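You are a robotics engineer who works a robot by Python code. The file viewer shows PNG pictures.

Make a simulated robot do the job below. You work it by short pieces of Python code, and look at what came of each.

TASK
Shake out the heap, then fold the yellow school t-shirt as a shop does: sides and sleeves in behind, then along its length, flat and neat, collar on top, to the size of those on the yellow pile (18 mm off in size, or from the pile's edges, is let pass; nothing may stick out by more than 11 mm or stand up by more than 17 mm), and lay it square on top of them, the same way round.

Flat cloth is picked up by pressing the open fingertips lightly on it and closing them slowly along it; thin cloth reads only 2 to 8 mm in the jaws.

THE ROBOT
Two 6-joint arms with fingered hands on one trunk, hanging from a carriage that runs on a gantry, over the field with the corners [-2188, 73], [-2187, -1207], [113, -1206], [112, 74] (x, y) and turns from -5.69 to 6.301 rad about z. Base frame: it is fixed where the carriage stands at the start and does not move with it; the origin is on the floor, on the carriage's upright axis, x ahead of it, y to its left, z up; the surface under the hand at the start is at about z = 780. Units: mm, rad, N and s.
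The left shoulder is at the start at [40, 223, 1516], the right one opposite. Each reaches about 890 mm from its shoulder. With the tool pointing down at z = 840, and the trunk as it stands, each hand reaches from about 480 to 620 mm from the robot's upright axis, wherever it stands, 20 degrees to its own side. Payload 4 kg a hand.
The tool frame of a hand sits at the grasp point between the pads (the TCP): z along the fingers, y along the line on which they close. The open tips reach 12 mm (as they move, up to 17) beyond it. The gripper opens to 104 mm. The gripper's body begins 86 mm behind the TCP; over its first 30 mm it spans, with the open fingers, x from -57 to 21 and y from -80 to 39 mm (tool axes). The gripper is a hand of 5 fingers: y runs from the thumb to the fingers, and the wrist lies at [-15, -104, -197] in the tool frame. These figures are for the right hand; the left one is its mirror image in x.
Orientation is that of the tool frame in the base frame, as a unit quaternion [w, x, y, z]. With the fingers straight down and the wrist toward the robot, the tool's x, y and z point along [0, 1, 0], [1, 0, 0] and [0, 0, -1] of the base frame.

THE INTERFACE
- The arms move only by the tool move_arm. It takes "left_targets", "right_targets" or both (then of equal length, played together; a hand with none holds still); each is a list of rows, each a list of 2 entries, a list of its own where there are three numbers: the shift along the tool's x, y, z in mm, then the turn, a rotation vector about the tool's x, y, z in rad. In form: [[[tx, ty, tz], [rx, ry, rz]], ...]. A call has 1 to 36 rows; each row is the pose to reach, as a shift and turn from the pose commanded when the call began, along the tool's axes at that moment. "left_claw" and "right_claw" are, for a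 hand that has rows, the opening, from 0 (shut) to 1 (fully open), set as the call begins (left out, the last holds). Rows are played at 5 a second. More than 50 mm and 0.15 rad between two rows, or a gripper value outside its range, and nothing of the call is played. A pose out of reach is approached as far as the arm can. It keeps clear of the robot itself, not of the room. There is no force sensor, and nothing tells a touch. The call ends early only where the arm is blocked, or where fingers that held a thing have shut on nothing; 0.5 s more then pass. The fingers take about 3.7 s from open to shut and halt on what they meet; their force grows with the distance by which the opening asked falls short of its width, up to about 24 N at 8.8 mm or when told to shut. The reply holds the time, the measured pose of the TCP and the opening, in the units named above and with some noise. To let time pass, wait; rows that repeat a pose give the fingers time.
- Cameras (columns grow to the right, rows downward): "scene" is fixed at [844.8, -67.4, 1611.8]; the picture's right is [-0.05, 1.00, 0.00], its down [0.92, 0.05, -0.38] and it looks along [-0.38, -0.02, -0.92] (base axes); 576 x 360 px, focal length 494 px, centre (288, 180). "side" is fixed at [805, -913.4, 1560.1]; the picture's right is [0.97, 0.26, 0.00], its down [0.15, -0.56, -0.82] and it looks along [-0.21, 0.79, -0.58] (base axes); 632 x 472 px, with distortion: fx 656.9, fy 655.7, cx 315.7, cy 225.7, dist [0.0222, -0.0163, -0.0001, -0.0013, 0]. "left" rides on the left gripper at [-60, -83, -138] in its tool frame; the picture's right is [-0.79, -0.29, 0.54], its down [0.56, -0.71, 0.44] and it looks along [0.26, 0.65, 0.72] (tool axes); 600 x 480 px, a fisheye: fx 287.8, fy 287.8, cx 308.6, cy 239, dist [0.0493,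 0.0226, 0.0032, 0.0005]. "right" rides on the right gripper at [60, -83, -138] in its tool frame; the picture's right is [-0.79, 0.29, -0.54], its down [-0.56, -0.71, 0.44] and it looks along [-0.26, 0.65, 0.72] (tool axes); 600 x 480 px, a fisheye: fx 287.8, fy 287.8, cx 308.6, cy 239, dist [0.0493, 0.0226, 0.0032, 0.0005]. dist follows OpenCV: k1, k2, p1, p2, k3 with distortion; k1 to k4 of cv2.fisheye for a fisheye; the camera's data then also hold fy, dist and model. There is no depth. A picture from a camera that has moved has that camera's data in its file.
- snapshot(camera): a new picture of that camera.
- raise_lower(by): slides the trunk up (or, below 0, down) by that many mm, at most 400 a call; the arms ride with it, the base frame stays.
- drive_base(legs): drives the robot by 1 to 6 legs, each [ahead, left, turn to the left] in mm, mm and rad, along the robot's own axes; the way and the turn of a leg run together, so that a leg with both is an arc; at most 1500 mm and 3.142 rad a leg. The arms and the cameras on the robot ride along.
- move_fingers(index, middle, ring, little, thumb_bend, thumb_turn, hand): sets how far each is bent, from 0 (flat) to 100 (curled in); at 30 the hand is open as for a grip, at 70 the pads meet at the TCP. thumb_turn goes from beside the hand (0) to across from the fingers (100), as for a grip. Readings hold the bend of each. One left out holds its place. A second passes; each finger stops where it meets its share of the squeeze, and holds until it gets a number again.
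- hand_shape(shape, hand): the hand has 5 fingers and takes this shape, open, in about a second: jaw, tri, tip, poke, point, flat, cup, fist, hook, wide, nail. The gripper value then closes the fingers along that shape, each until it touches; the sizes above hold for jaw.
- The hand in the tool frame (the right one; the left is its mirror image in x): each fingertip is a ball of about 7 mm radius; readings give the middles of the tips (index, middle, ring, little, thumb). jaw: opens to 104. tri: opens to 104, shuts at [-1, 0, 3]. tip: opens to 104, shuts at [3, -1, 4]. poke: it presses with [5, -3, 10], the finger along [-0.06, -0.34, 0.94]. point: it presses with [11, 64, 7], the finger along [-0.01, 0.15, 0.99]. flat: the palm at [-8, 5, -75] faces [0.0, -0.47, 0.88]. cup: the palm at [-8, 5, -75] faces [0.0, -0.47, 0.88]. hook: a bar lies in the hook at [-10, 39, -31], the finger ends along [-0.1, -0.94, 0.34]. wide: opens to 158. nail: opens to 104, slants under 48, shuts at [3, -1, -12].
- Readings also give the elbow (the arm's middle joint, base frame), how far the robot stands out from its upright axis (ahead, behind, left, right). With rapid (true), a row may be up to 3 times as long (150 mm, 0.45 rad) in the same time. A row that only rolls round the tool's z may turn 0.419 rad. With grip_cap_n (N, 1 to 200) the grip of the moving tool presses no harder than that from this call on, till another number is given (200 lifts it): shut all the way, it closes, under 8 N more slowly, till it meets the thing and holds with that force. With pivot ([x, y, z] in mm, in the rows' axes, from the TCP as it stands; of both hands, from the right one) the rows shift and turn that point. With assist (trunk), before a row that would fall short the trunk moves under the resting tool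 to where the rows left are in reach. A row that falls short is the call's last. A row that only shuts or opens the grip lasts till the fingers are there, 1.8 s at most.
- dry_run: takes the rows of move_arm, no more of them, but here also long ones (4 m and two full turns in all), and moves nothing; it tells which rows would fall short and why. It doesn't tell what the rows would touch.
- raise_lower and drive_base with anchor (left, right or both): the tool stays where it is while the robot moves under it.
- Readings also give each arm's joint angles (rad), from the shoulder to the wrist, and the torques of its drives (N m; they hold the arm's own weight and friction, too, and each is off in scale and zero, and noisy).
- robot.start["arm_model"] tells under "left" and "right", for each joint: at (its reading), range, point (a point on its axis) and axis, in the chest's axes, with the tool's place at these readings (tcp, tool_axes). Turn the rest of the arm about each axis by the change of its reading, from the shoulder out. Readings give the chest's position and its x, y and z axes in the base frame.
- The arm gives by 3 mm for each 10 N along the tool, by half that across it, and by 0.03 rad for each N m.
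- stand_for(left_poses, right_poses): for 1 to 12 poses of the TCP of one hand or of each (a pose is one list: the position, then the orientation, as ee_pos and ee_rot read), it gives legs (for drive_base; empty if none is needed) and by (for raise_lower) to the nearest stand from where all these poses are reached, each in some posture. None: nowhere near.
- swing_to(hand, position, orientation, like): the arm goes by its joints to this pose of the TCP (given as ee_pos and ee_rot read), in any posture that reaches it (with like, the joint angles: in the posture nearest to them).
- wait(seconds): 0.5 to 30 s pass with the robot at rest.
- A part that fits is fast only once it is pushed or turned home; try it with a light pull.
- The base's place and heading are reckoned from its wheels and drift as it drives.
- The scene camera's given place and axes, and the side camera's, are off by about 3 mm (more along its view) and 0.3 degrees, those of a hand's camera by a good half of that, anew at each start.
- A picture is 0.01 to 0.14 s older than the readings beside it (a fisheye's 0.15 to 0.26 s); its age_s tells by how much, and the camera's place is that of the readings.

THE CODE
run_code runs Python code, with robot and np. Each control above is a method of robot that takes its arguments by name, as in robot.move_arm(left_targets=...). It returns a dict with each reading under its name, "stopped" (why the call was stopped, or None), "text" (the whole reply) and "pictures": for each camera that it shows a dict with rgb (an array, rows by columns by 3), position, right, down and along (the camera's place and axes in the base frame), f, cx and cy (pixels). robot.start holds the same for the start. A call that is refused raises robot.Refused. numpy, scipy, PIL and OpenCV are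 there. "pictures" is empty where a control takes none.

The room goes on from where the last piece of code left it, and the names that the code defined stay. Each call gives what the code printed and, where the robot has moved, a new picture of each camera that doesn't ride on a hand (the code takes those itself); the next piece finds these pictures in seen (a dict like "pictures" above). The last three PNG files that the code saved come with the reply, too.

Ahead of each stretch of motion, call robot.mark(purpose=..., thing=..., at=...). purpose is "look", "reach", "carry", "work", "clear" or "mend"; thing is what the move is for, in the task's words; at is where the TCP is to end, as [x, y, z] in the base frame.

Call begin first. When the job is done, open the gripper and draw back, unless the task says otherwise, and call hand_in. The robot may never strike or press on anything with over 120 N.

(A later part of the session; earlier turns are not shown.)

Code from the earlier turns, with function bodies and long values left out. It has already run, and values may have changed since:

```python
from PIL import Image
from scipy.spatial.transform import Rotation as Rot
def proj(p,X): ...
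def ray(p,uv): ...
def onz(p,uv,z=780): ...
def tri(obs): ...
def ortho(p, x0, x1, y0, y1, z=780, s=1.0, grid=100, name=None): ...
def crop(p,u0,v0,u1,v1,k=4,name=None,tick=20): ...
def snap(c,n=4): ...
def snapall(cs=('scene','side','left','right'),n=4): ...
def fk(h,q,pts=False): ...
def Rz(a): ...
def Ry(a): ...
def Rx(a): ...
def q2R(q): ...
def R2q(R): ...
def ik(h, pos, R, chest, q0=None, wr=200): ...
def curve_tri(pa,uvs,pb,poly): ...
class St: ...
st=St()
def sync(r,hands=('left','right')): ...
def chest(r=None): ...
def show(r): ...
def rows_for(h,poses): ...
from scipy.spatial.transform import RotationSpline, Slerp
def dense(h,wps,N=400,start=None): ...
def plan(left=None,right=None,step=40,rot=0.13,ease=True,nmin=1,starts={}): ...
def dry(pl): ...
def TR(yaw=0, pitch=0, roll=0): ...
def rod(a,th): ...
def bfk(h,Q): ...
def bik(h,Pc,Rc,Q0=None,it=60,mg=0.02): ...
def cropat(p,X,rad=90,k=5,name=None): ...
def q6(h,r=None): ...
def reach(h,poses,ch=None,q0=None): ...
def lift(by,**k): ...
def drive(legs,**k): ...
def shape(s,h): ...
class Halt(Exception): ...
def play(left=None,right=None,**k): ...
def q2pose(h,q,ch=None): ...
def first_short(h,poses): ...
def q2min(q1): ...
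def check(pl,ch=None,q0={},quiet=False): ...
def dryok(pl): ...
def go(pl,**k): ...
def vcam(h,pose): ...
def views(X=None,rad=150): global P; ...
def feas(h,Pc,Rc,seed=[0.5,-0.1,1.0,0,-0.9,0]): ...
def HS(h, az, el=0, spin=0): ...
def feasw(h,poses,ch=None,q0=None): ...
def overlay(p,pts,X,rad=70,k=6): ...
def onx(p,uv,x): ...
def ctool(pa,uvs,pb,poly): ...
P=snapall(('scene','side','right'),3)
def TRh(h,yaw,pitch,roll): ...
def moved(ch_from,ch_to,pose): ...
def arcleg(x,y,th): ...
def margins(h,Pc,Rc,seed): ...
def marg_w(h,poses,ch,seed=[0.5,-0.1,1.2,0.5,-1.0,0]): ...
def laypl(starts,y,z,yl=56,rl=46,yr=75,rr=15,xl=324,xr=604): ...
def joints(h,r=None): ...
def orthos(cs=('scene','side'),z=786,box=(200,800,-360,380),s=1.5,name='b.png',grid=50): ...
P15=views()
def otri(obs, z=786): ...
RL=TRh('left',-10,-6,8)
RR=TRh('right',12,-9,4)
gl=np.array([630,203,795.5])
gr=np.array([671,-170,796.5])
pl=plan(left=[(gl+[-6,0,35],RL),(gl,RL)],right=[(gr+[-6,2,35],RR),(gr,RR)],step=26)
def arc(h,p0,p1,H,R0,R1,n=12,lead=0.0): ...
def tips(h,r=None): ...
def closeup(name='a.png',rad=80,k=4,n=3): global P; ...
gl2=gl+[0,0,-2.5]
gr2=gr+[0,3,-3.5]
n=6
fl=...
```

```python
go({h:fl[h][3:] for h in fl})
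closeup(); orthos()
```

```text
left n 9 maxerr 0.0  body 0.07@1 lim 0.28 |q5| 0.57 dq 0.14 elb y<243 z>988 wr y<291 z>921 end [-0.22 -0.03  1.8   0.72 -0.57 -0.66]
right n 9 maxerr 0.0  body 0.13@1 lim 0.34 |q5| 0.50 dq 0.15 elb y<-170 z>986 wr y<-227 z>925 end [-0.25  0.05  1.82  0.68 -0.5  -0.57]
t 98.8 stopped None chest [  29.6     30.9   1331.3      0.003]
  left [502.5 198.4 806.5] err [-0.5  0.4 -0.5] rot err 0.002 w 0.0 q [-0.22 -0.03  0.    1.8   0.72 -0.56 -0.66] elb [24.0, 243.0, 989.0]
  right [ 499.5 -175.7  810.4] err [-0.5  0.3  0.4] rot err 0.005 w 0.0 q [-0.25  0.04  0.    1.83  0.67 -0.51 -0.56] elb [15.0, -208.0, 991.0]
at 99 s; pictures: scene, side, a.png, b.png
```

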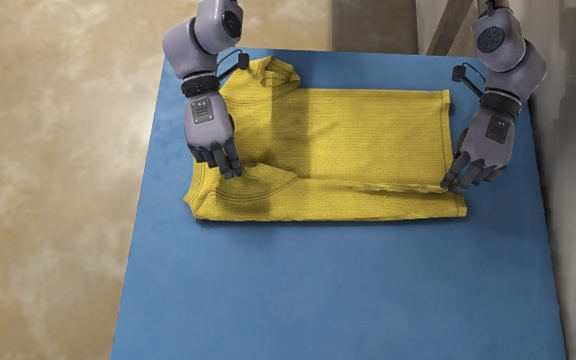

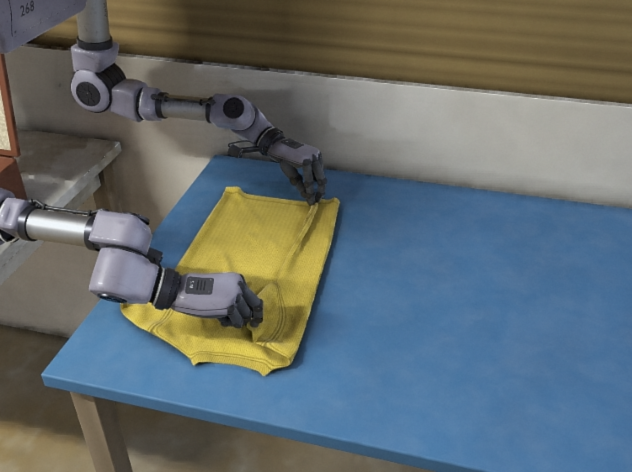

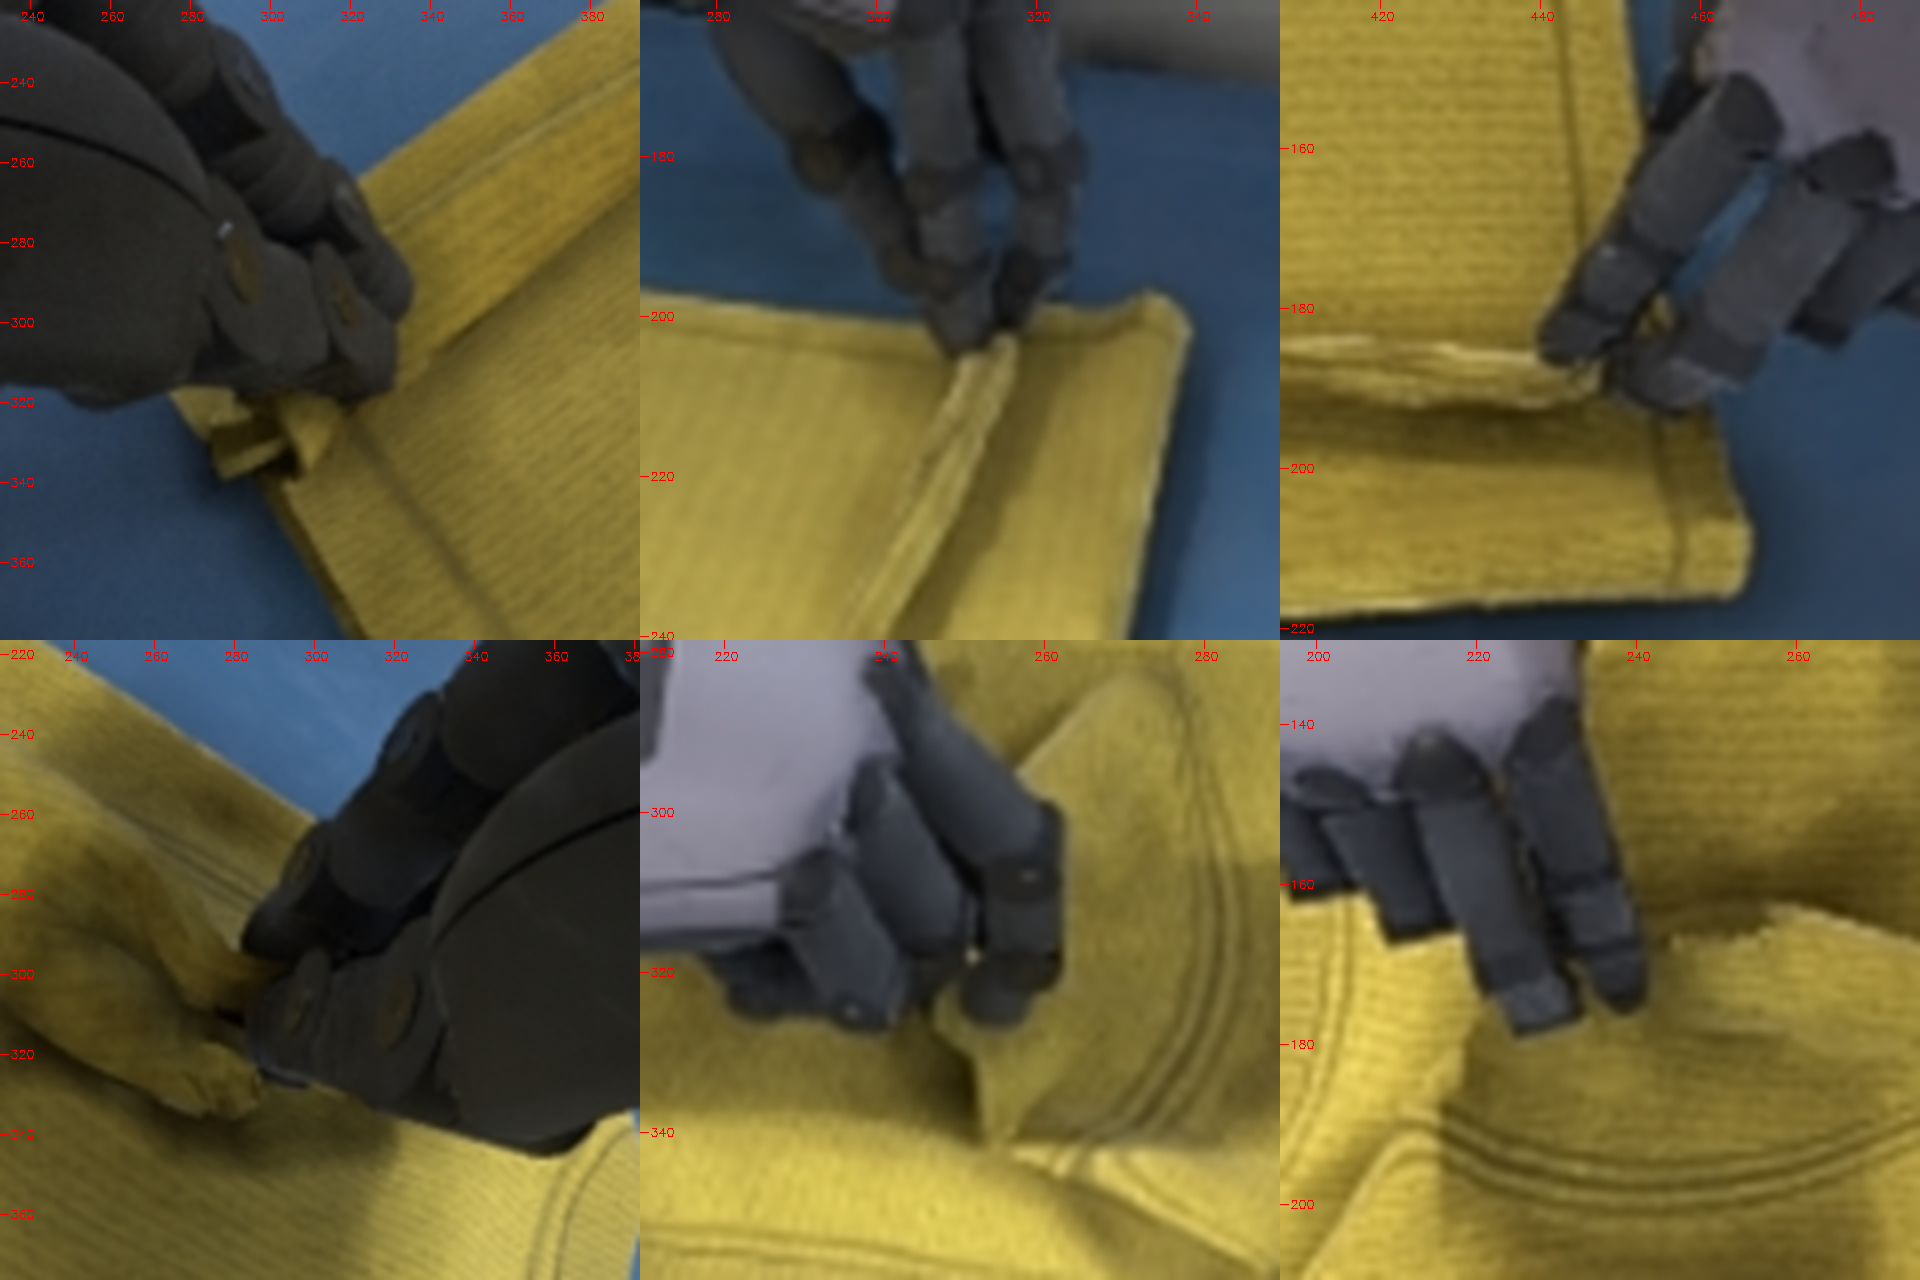

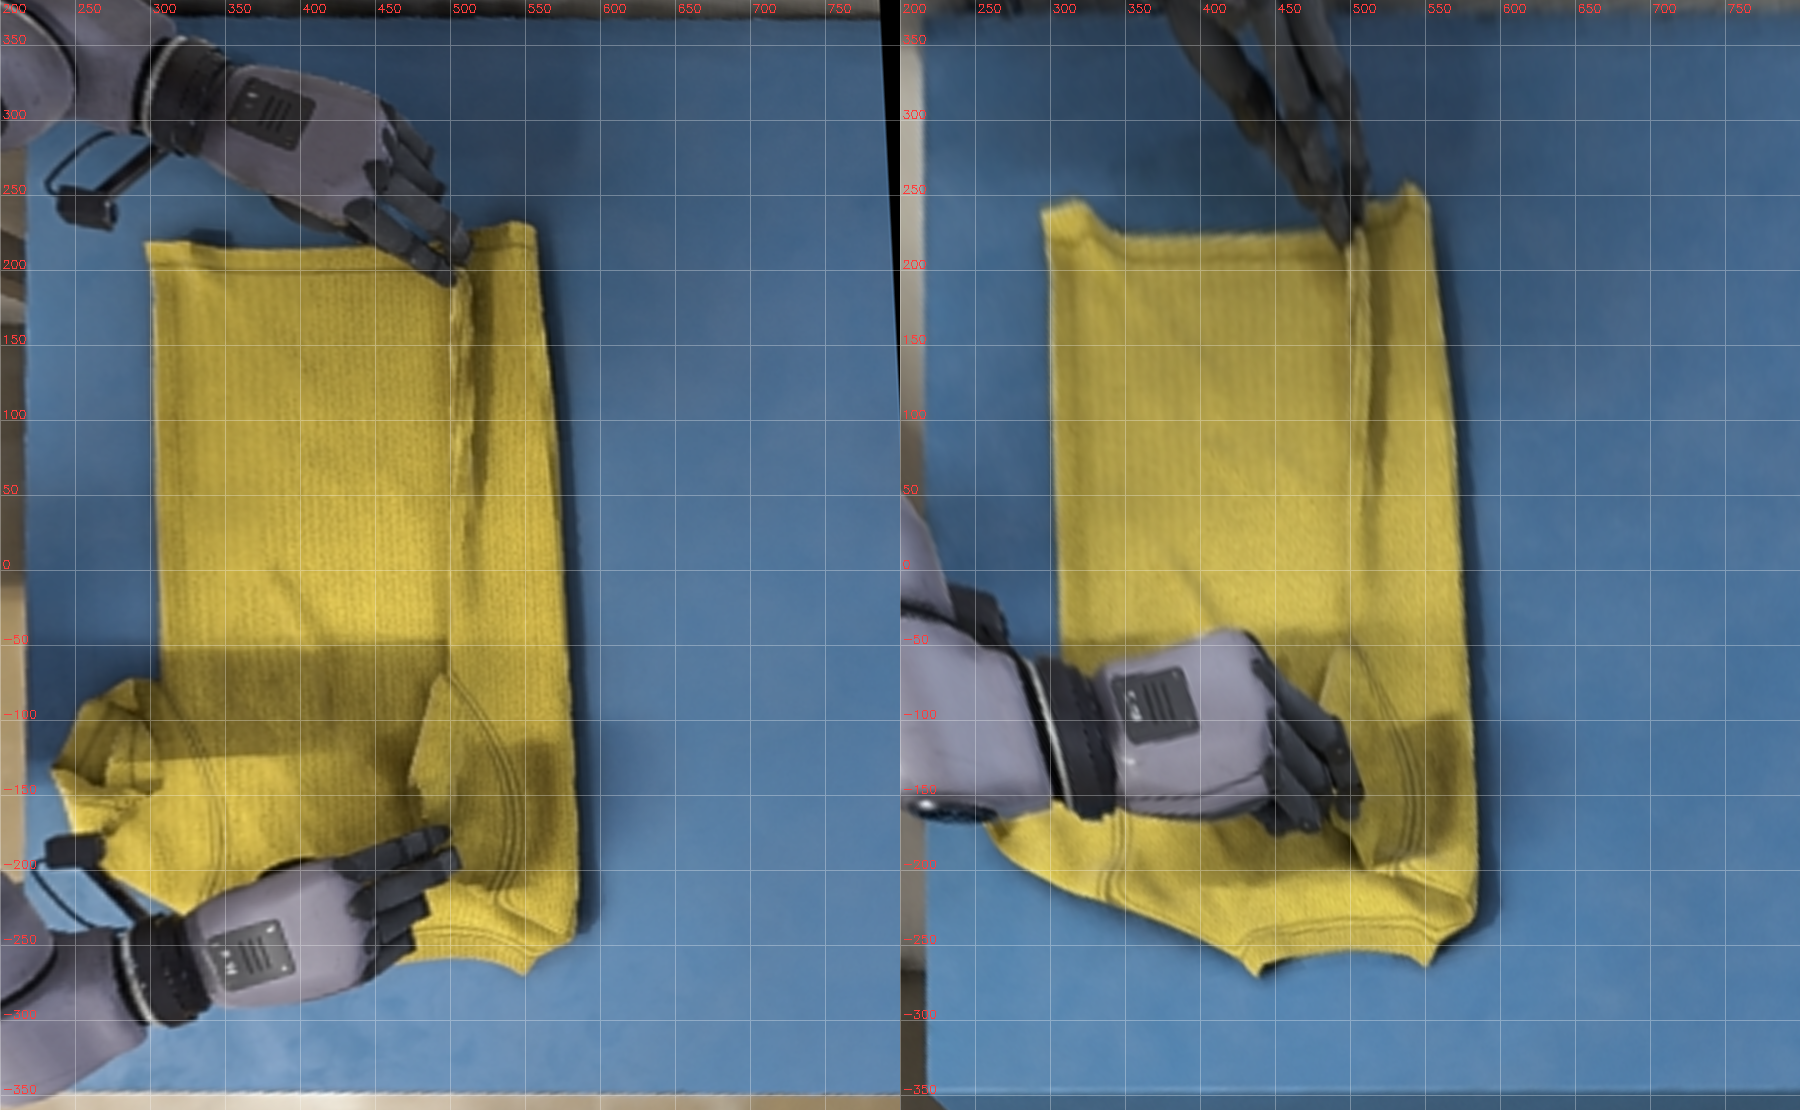

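```python
L0,R0=st.cmd['left'],st.cmd['right']
play(left=[(L0[0]+[1,0,-2],L0[1])],right=[(R0[0]+[0,0,-2],R0[1])],quiet=True)
robot.mark(purpose='clear',thing='far side of the yellow t-shirt',at=[400,-190,880])
play(left=[st.cmd['left']],right=[st.cmd['right']],lc=0.24,rc=0.24,quiet=True)
pl=plan(left=[(L0[0]+[-26,3,6],L0[1]),(L0[0]+[-70,5,50],TRh('left',-18,22,12)),((375,215,880),TRh('left',-22,15,14))],right=[(R0[0]+[-26,-3,8],R0[1]),(R0[0]+[-70,-5,52],TRh('right',18,22,12)),((370,-170,885),TRh('right',22,15,14))],step=25)
go(pl)
P16=views(); orthos()
```

```text
left n 8 maxerr 0.0  body 0.16@0 lim 0.21 |q5| 0.56 dq 0.11 elb y<297 z>990 wr y<329 z>921 end [-0.47  0.13  2.3   0.62 -1.03 -0.32]
right n 8 maxerr 0.0  body 0.25@0 lim 0.19 |q5| 0.50 dq 0.11 elb y<-211 z>992 wr y<-258 z>926 end [-0.51  0.24  2.32  0.66 -0.96 -0.25]
t 102.7 stopped None chest [  29.4     31.    1331.2      0.003]
  left [374.4 215.  879.3] err [-0.6  0.  -0.7] rot err 0.003 w 24.3 q [-0.47  0.12  0.    2.3   0.62 -1.03 -0.33] elb [-59.0, 296.0, 1013.0]
  right [ 368.9 -169.5  884.8] err [-1.1  0.5 -0.2] rot err 0.004 w 26.6 q [-0.51  0.24  0.    2.33  0.66 -0.96 -0.26] elb [-66.0, -274.0, 1025.0]
at 103 s; pictures: scene, side, a.png, b.png
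```

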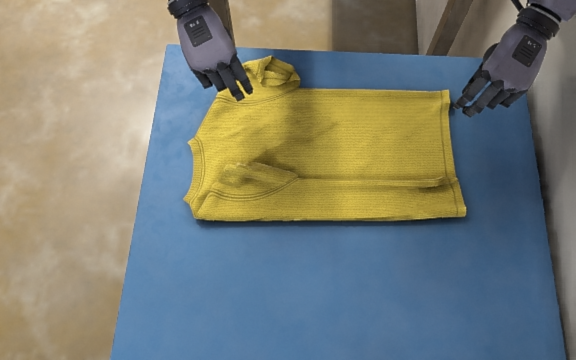

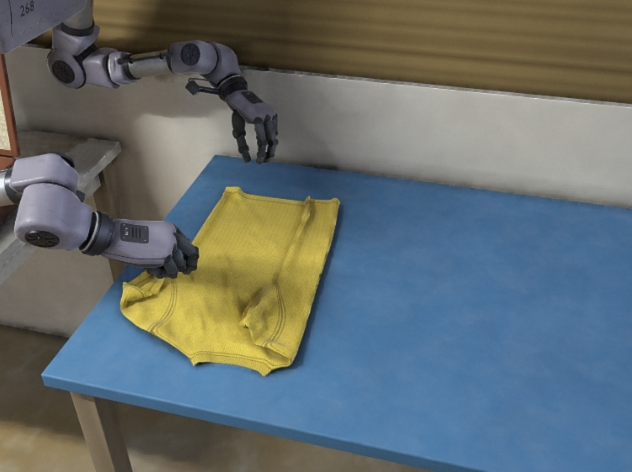

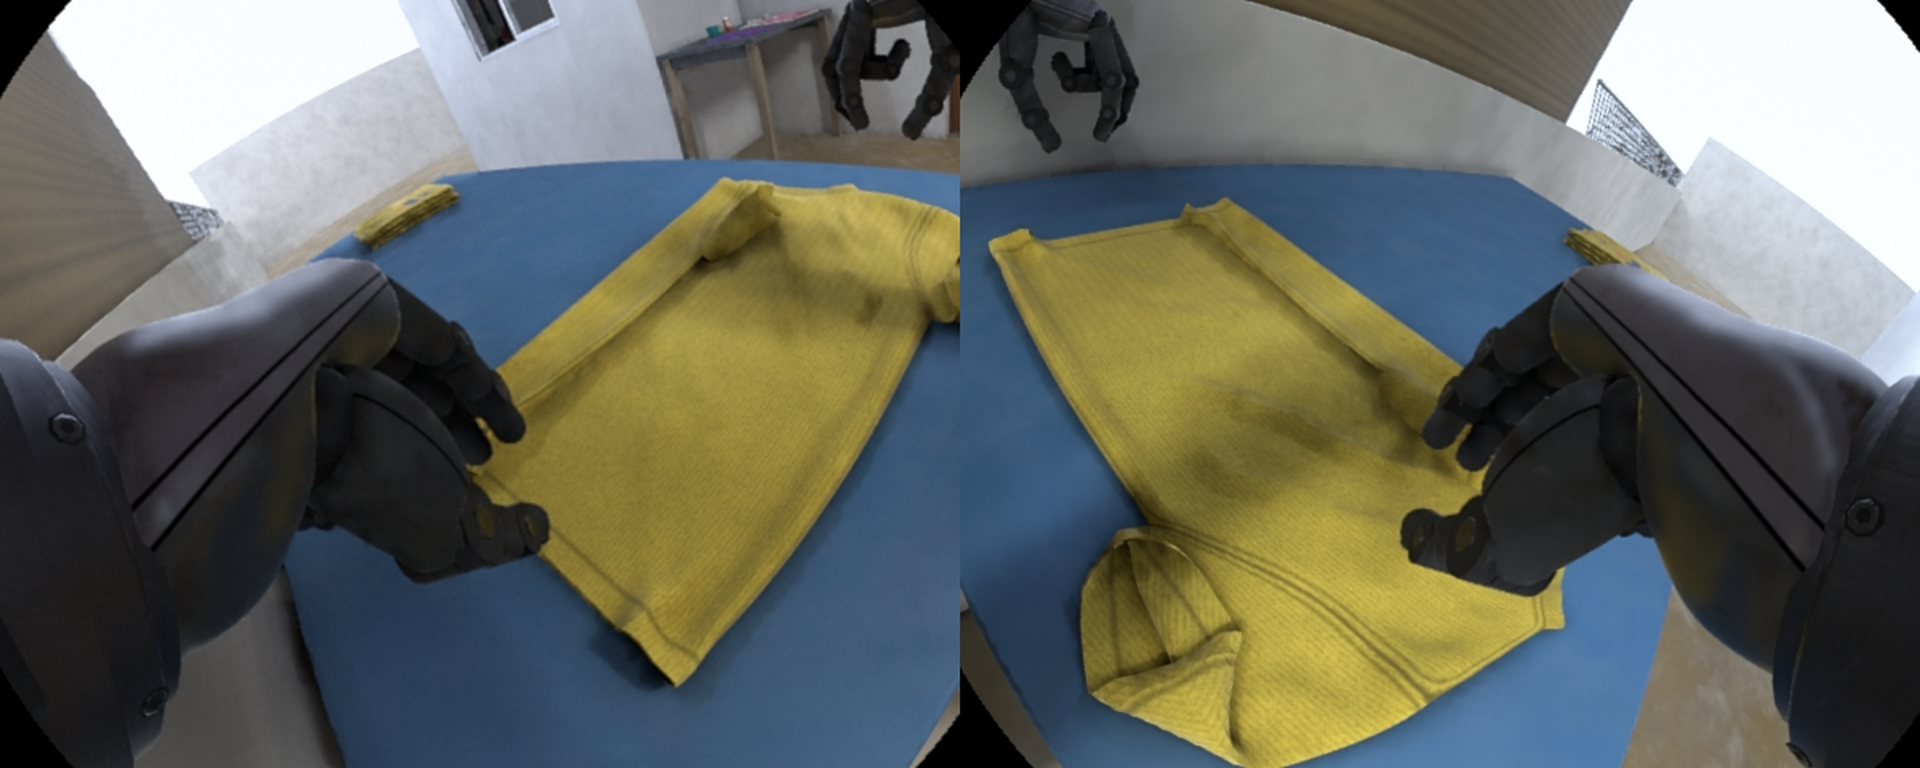

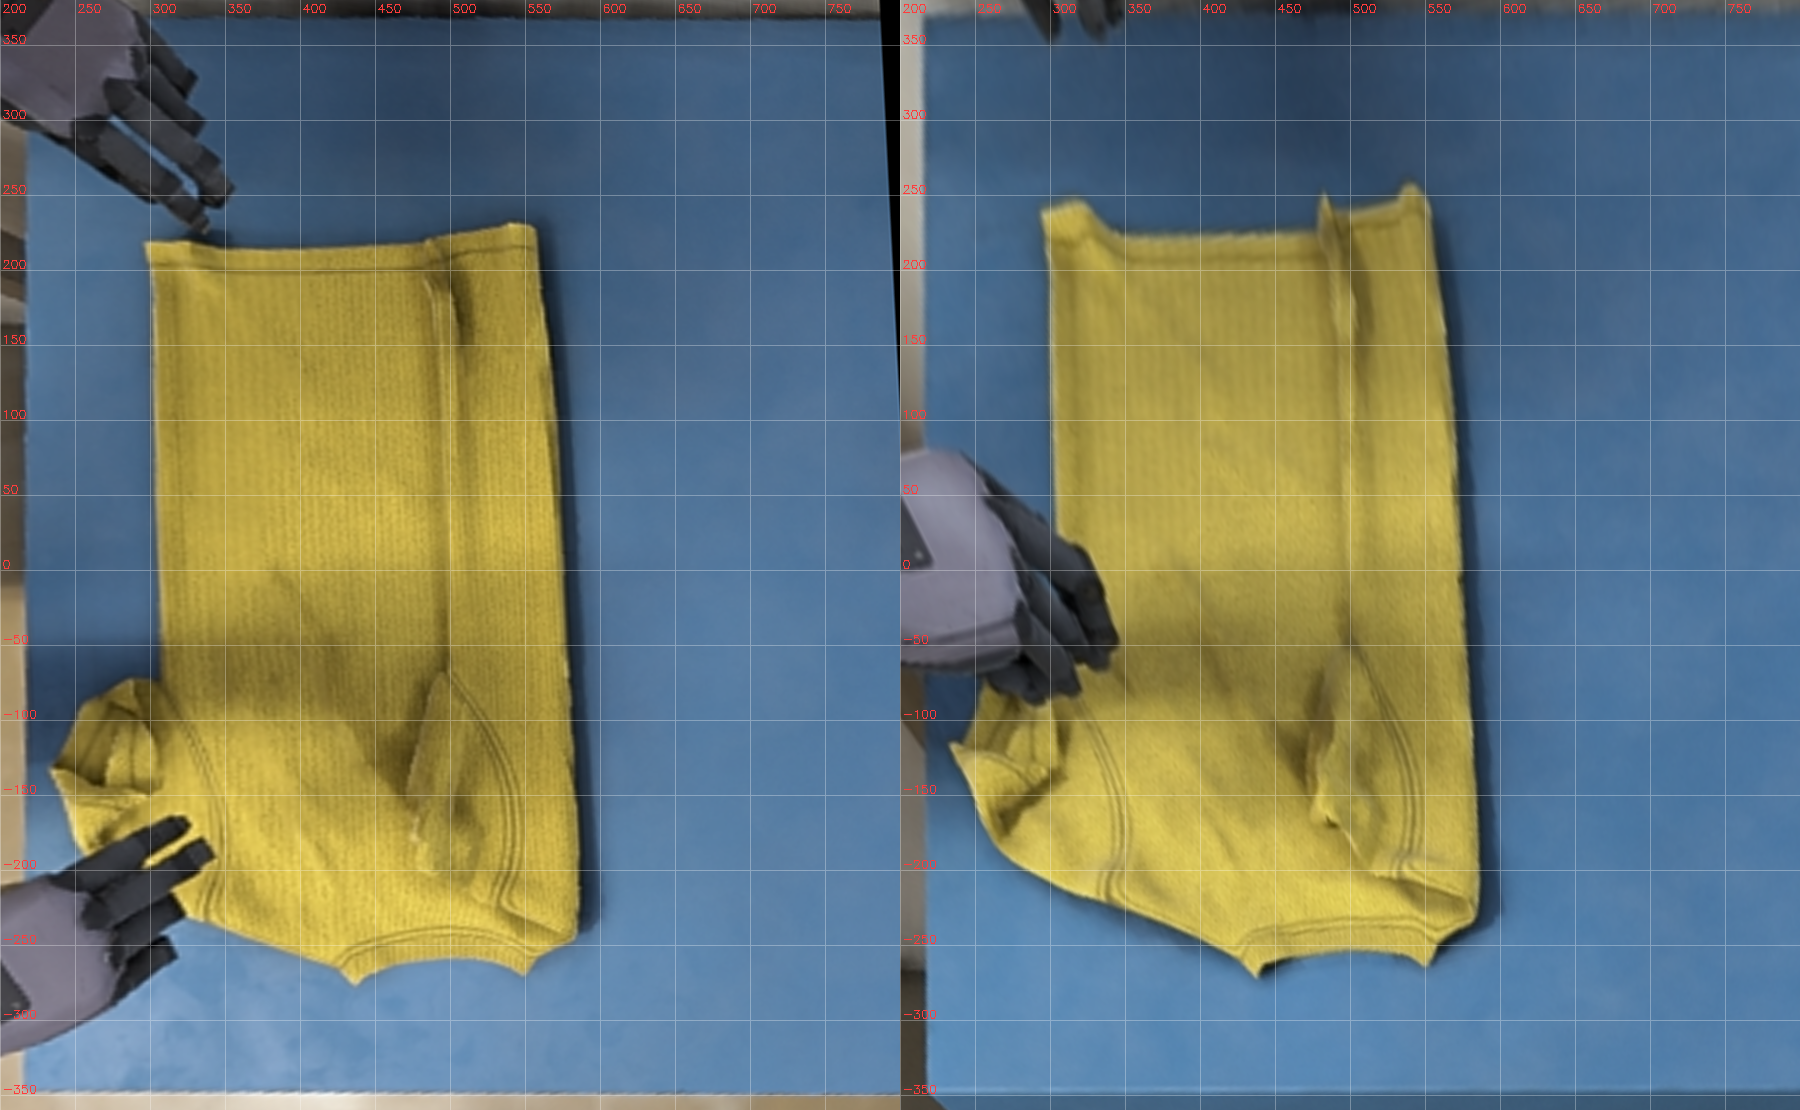

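```python
S,D,L,R_=P['scene'],P['side'],P['left'],P['right']
a=crop(R_,60,315,220,480,6);b=crop(S,235,45,315,105,12,tick=10)
im=np.zeros((990,1920,3),np.uint8);im[:,:960]=a;im[:720,960:]=b;Image.fromarray(im).save('a.png')
Image.fromarray(np.hstack([ortho(p,220,360,-230,-50,z=798,s=4.5,grid=20) for p in (S,P15['side'],R_)])).save('b.png')
```

```text
at 103 s; pictures: a.png, b.png
```

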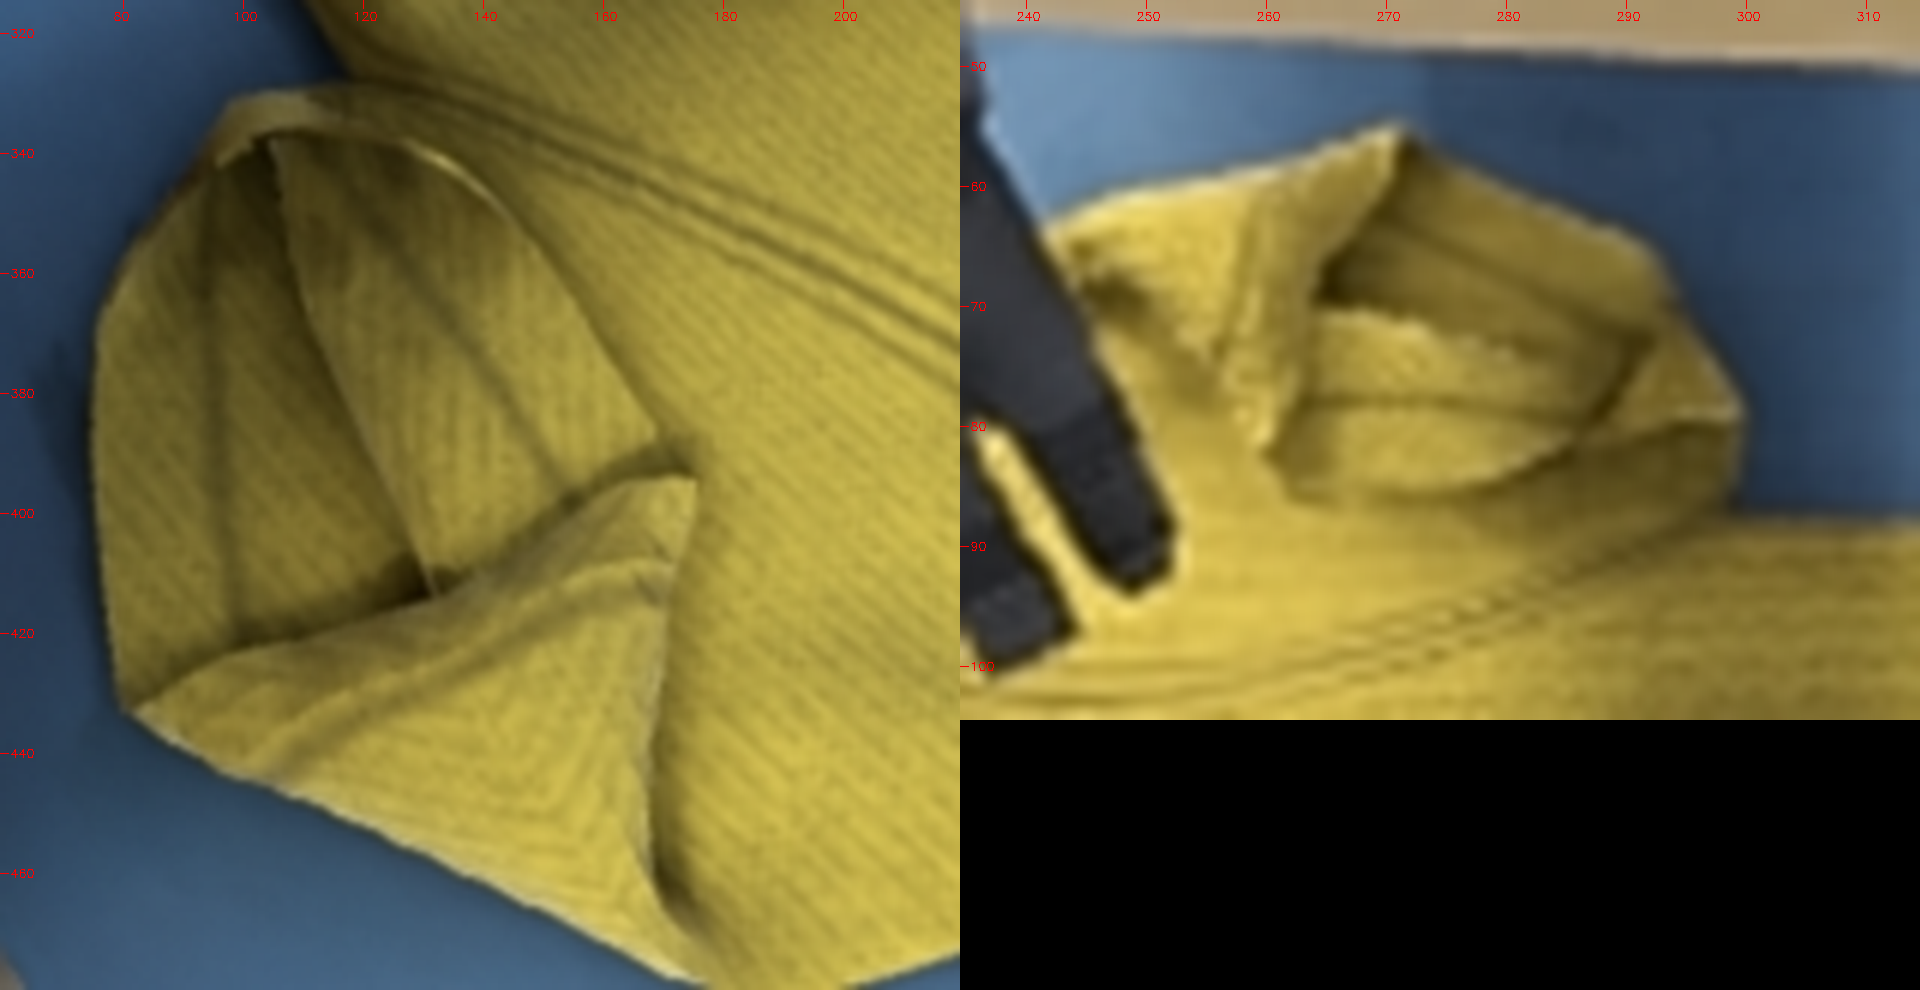

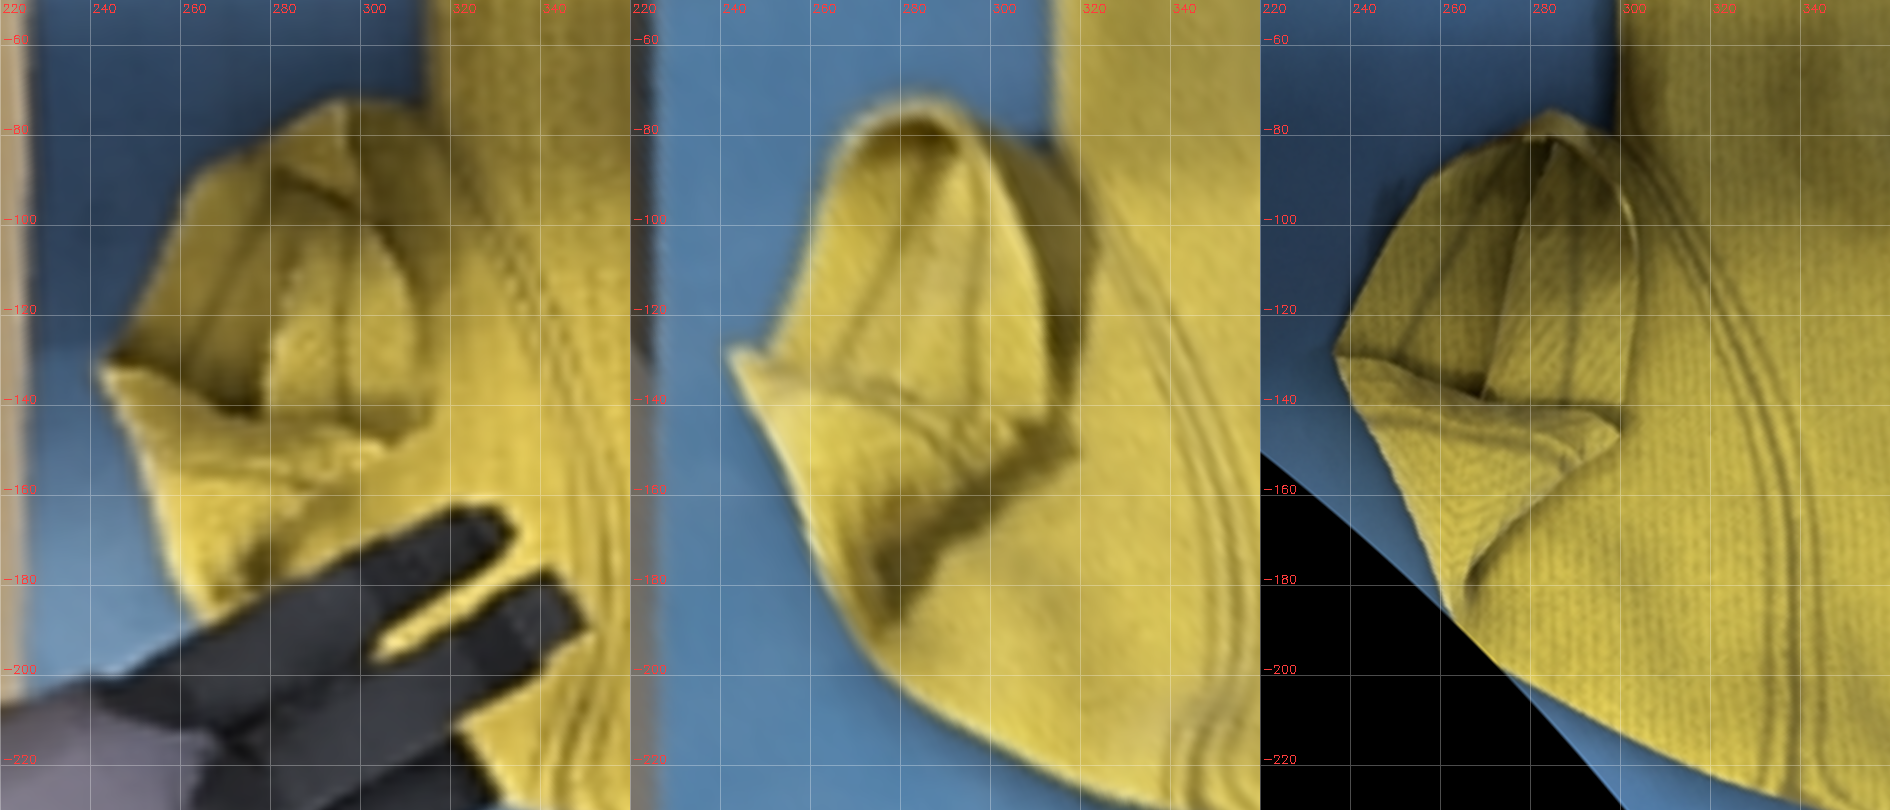

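```python
Rs=TRh('right',80,0,4); gs=np.array([287,-149,801.])
pl=plan(right=[(gs+[12,-4,45],TRh('right',70,2,6)),(gs,Rs)],step=24)
check(pl)
pl2=dict(right=arc('right',gs,np.array([368,-177,803.]),26,Rs,TRh('right',58,0,4),n=7))
check(pl2,q0=st.qend)
q=st.qend['right']
# near side fold
for yl,pl_,rl in [(-15,8,18),(-25,8,12),(-20,15,15)]:
    RL=TRh('left',yl,pl_,rl);RR=TRh('right',-yl,pl_,rl)
    gl=np.array([309,195,795.]);gr=np.array([307,-185,796.])
    fl=dict(left=[(gl,RL)]+arc('left',gl,np.array([440,200,802.]),52,RL,TRh('left',yl,-22,rl)),right=[(gr,RR)]+arc('right',gr,np.array([477,-178,806.]),70,RR,TRh('right',-yl,-22,rl)))
    check(fl,q0={'right':q})
```

```text
right n 10 maxerr 0.0  body 0.27@9 lim 0.18 |q5| 0.99 dq 0.14 elb y<-219 z>999 wr y<-257 z>997 end [-0.36  0.08  2.14  0.72 -1.66 -1.23]
right n 7 maxerr 0.0  body 0.28@0 lim 0.32 |q5| 1.44 dq 0.07 elb y<-224 z>994 wr y<-259 z>999 end [-0.24  0.16  2.03  0.71 -1.44 -0.89]
left n 13 maxerr 0.0  body 0.08@7 lim 0.26 |q5| 0.91 dq 0.15 elb y<244 z>988 wr y<301 z>962 end [ 0.06 -0.11  1.73  0.21 -1.58 -0.09]
right n 13 maxerr 0.0  body 0.21@12 lim 0.23 |q5| 0.78 dq 0.65 elb y<-199 z>987 wr y<-258 z>963 end [ 0.17  0.02  1.62  0.34 -1.57 -0.07]
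left n 13 maxerr 0.0  body 0.03@12 lim 0.24 |q5| 0.99 dq 0.25 elb y<242 z>990 wr y<300 z>968 end [ 0.09 -0.16  1.7   0.1  -1.62 -0.32]
right n 13 maxerr 0.0  body 0.16@12 lim 0.22 |q5| 0.87 dq 0.57 elb y<-181 z>986 wr y<-239 z>969 end [ 0.19 -0.03  1.6   0.23 -1.61 -0.3 ]
left n 13 maxerr 0.0  body 0.06@12 lim 0.26 |q5| 0.79 dq 0.27 elb y<262 z>989 wr y<308 z>948 end [ 0.08 -0.13  1.71  0.16 -1.6  -0.2 ]
right n 13 maxerr 0.0  body 0.18@12 lim 0.22 |q5| 0.65 dq 0.78 elb y<-190 z>987 wr y<-249 z>949 end [ 0.18 -0.01  1.61  0.28 -1.6  -0.18]
at 103 s; pictures: none, as the robot has not moved
```

```python
RLn=TRh('left',-14,6,16)
pl=plan(right=[(gs+[12,-4,45],TRh('right',70,2,6)),(gs,Rs)],left=[((335,205,865),TRh('left',-18,10,15)),((313,197,845),RLn)],step=24)
robot.mark(purpose='reach',thing='near sleeve of the yellow t-shirt',at=gs.tolist())
go(pl,rc=0.26,lc=0.3)
print(tips('right'))
closeup();
```

```text
left n 10 maxerr 0.0  body 0.09@9 lim 0.17 |q5| 1.04 dq 0.05 elb y<294 z>1014 wr y<327 z>1018 end [-0.6  -0.1   2.32  0.41 -1.09 -0.33]
right n 10 maxerr 0.0  body 0.27@9 lim 0.18 |q5| 0.99 dq 0.14 elb y<-219 z>999 wr y<-257 z>997 end [-0.36  0.08  2.14  0.72 -1.66 -1.23]
t 105.2 stopped None chest [  29.5     30.8   1331.2      0.003]
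  left [312.8 196.9 844.9] err [-0.2 -0.1 -0.1] rot err 0.005 w 30.0 q [-0.6  -0.1   0.    2.33  0.41 -1.08 -0.33] elb [-101.0, 218.0, 1032.0]
  right [ 286.3 -148.6  801.6] err [-0.7  0.4  0.6] rot err 0.006 w 28.9 q [-0.36  0.08  0.    2.14  0.73 -1.66 -1.23] elb [-22.0, -220.0, 999.0]
[[ 282.5 -125.9  798.2]
 [ 300.7 -128.5  797.6]
 [ 282.3 -170.4  799.2]]
at 105 s; pictures: scene, side, a.png
```

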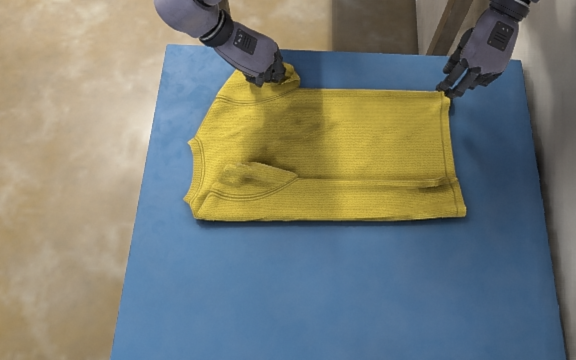

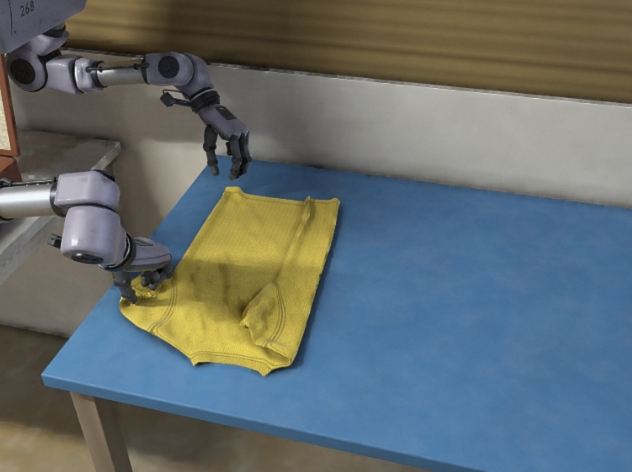

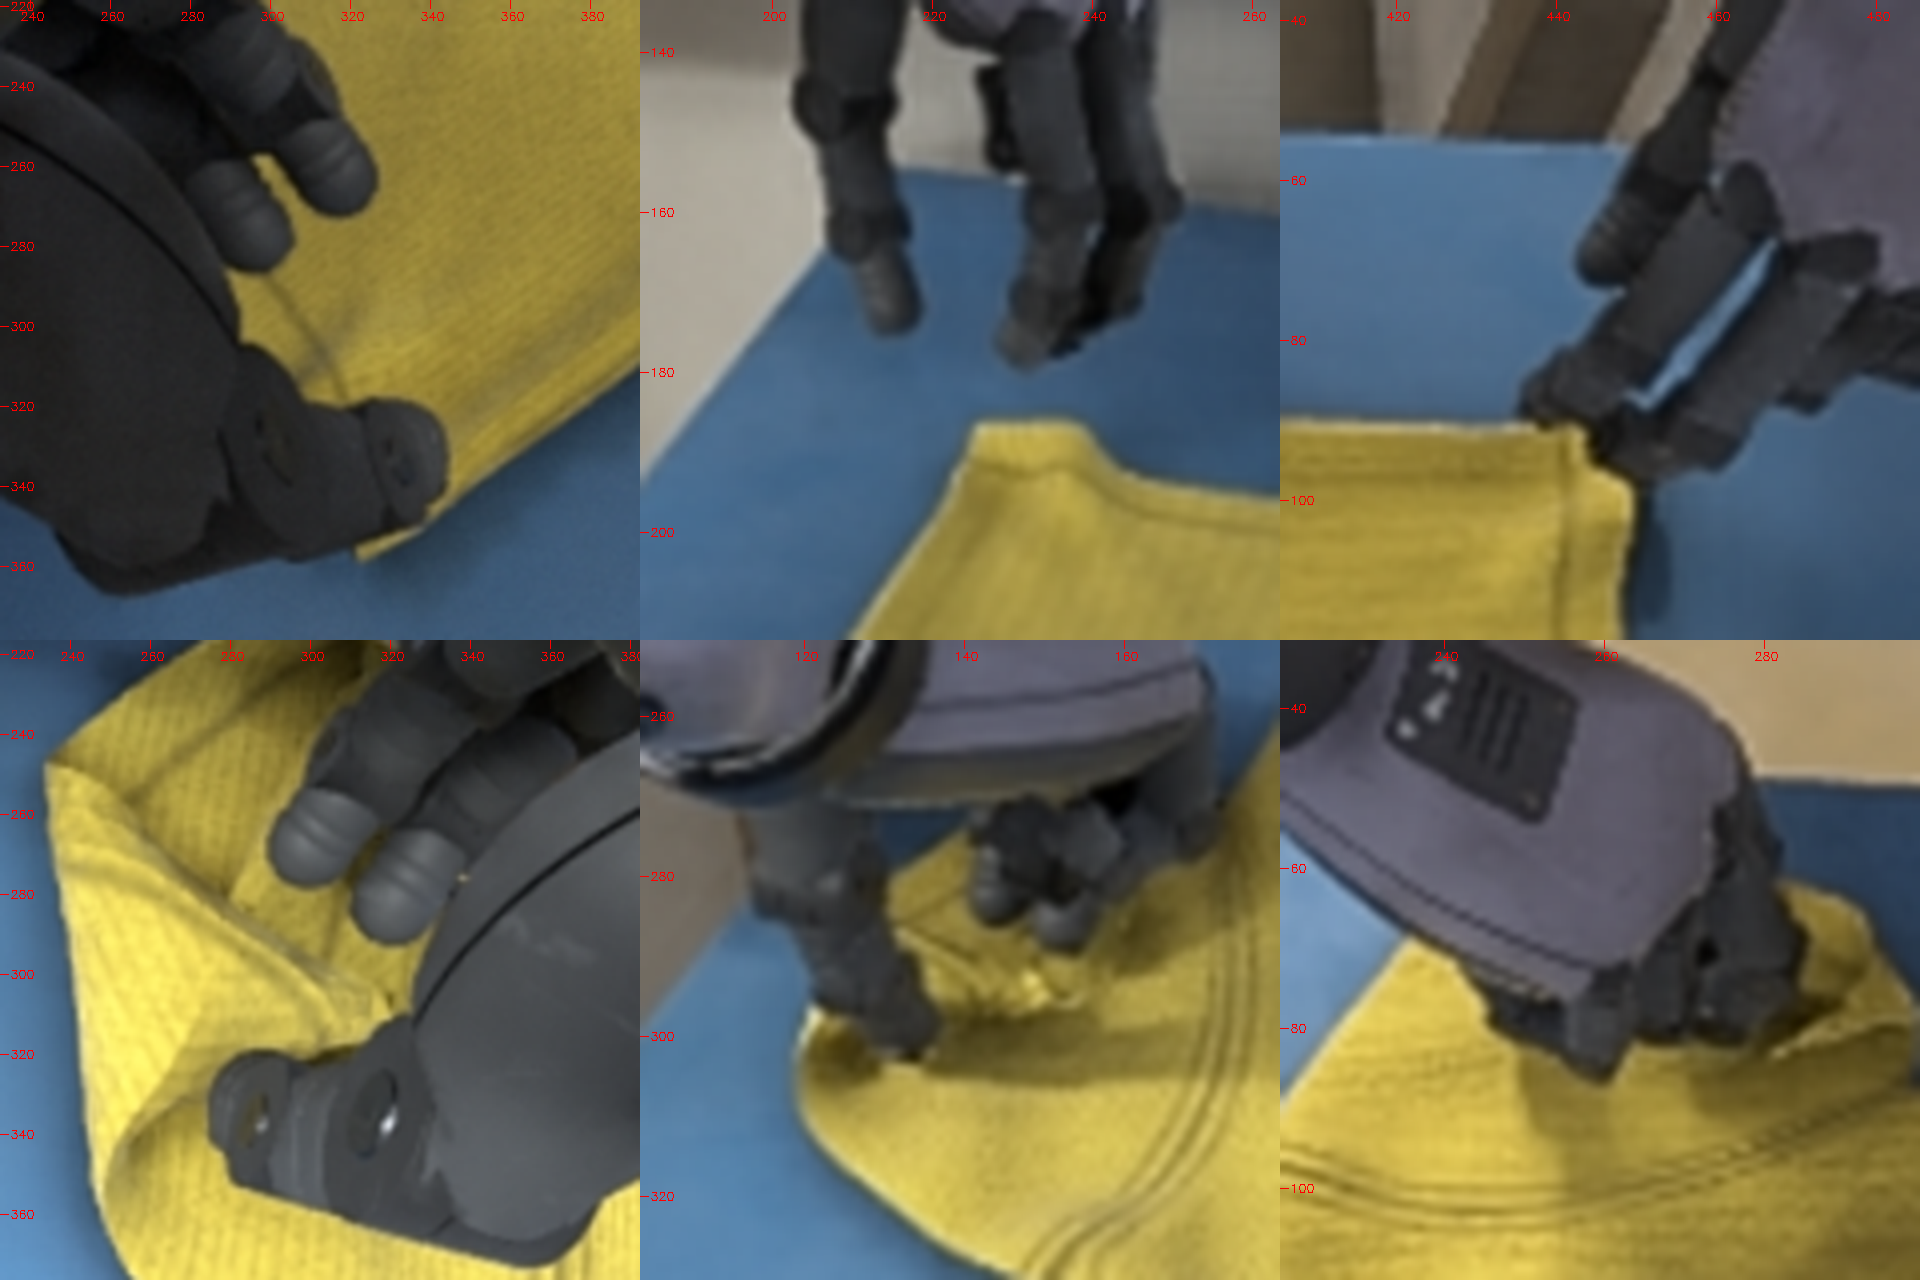

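```python
gs2=gs+[-1,0,-2.5]
play(right=[(gs2,Rs)]*5,rc=0)
if st.r['right_grip_width']>9: play(right=[st.cmd['right']],rc=0)
print(tips('right'))
robot.mark(purpose='work',thing='turn the near sleeve in flat',at=[366,-177,803])
go(dict(right=arc('right',gs2,np.array([366,-177,803.]),24,Rs,TRh('right',58,0,4),n=7)))
closeup(); orthos(('scene','right'),z=790,box=(220,520,-300,0),s=3,grid=20)
```

```text
t 106.7 stopped None chest [  29.5     30.8   1331.2      0.003]
  left [312.7 197.  844.8] err [-0.3  0.  -0.2] rot err 0.005 w 30.0 q [-0.6  -0.1   0.    2.33  0.41 -1.08 -0.33] elb [-101.0, 218.0, 1032.0]
  right [ 285.4 -148.8  798.9] err [-0.6  0.2  0.4] rot err 0.006 w 0.0 q [-0.36  0.08  0.    2.13  0.72 -1.65 -1.24] elb [-23.0, -220.0, 1000.0]
[[ 280.  -144.7  795.5]
 [ 295.6 -148.1  793.4]
 [ 282.8 -159.2  794.6]]
right n 7 maxerr 0.0  body 0.28@0 lim 0.33 |q5| 1.43 dq 0.07 elb y<-223 z>994 wr y<-259 z>999 end [-0.25  0.16  2.04  0.71 -1.43 -0.89]
t 108.6 stopped None chest [  29.5     30.9   1331.2      0.003]
  left [312.6 197.  844.8] err [-0.4  0.  -0.2] rot err 0.005 w 30.0 q [-0.6  -0.1   0.    2.33  0.41 -1.08 -0.33] elb [-101.0, 218.0, 1032.0]
  right [ 365.6 -177.4  803. ] err [-0.4 -0.4  0. ] rot err 0.002 w 0.0 q [-0.25  0.16  0.    2.04  0.71 -1.44 -0.89] elb [16.0, -247.0, 995.0]
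at 109 s; pictures: scene, side, a.png, b.png
```

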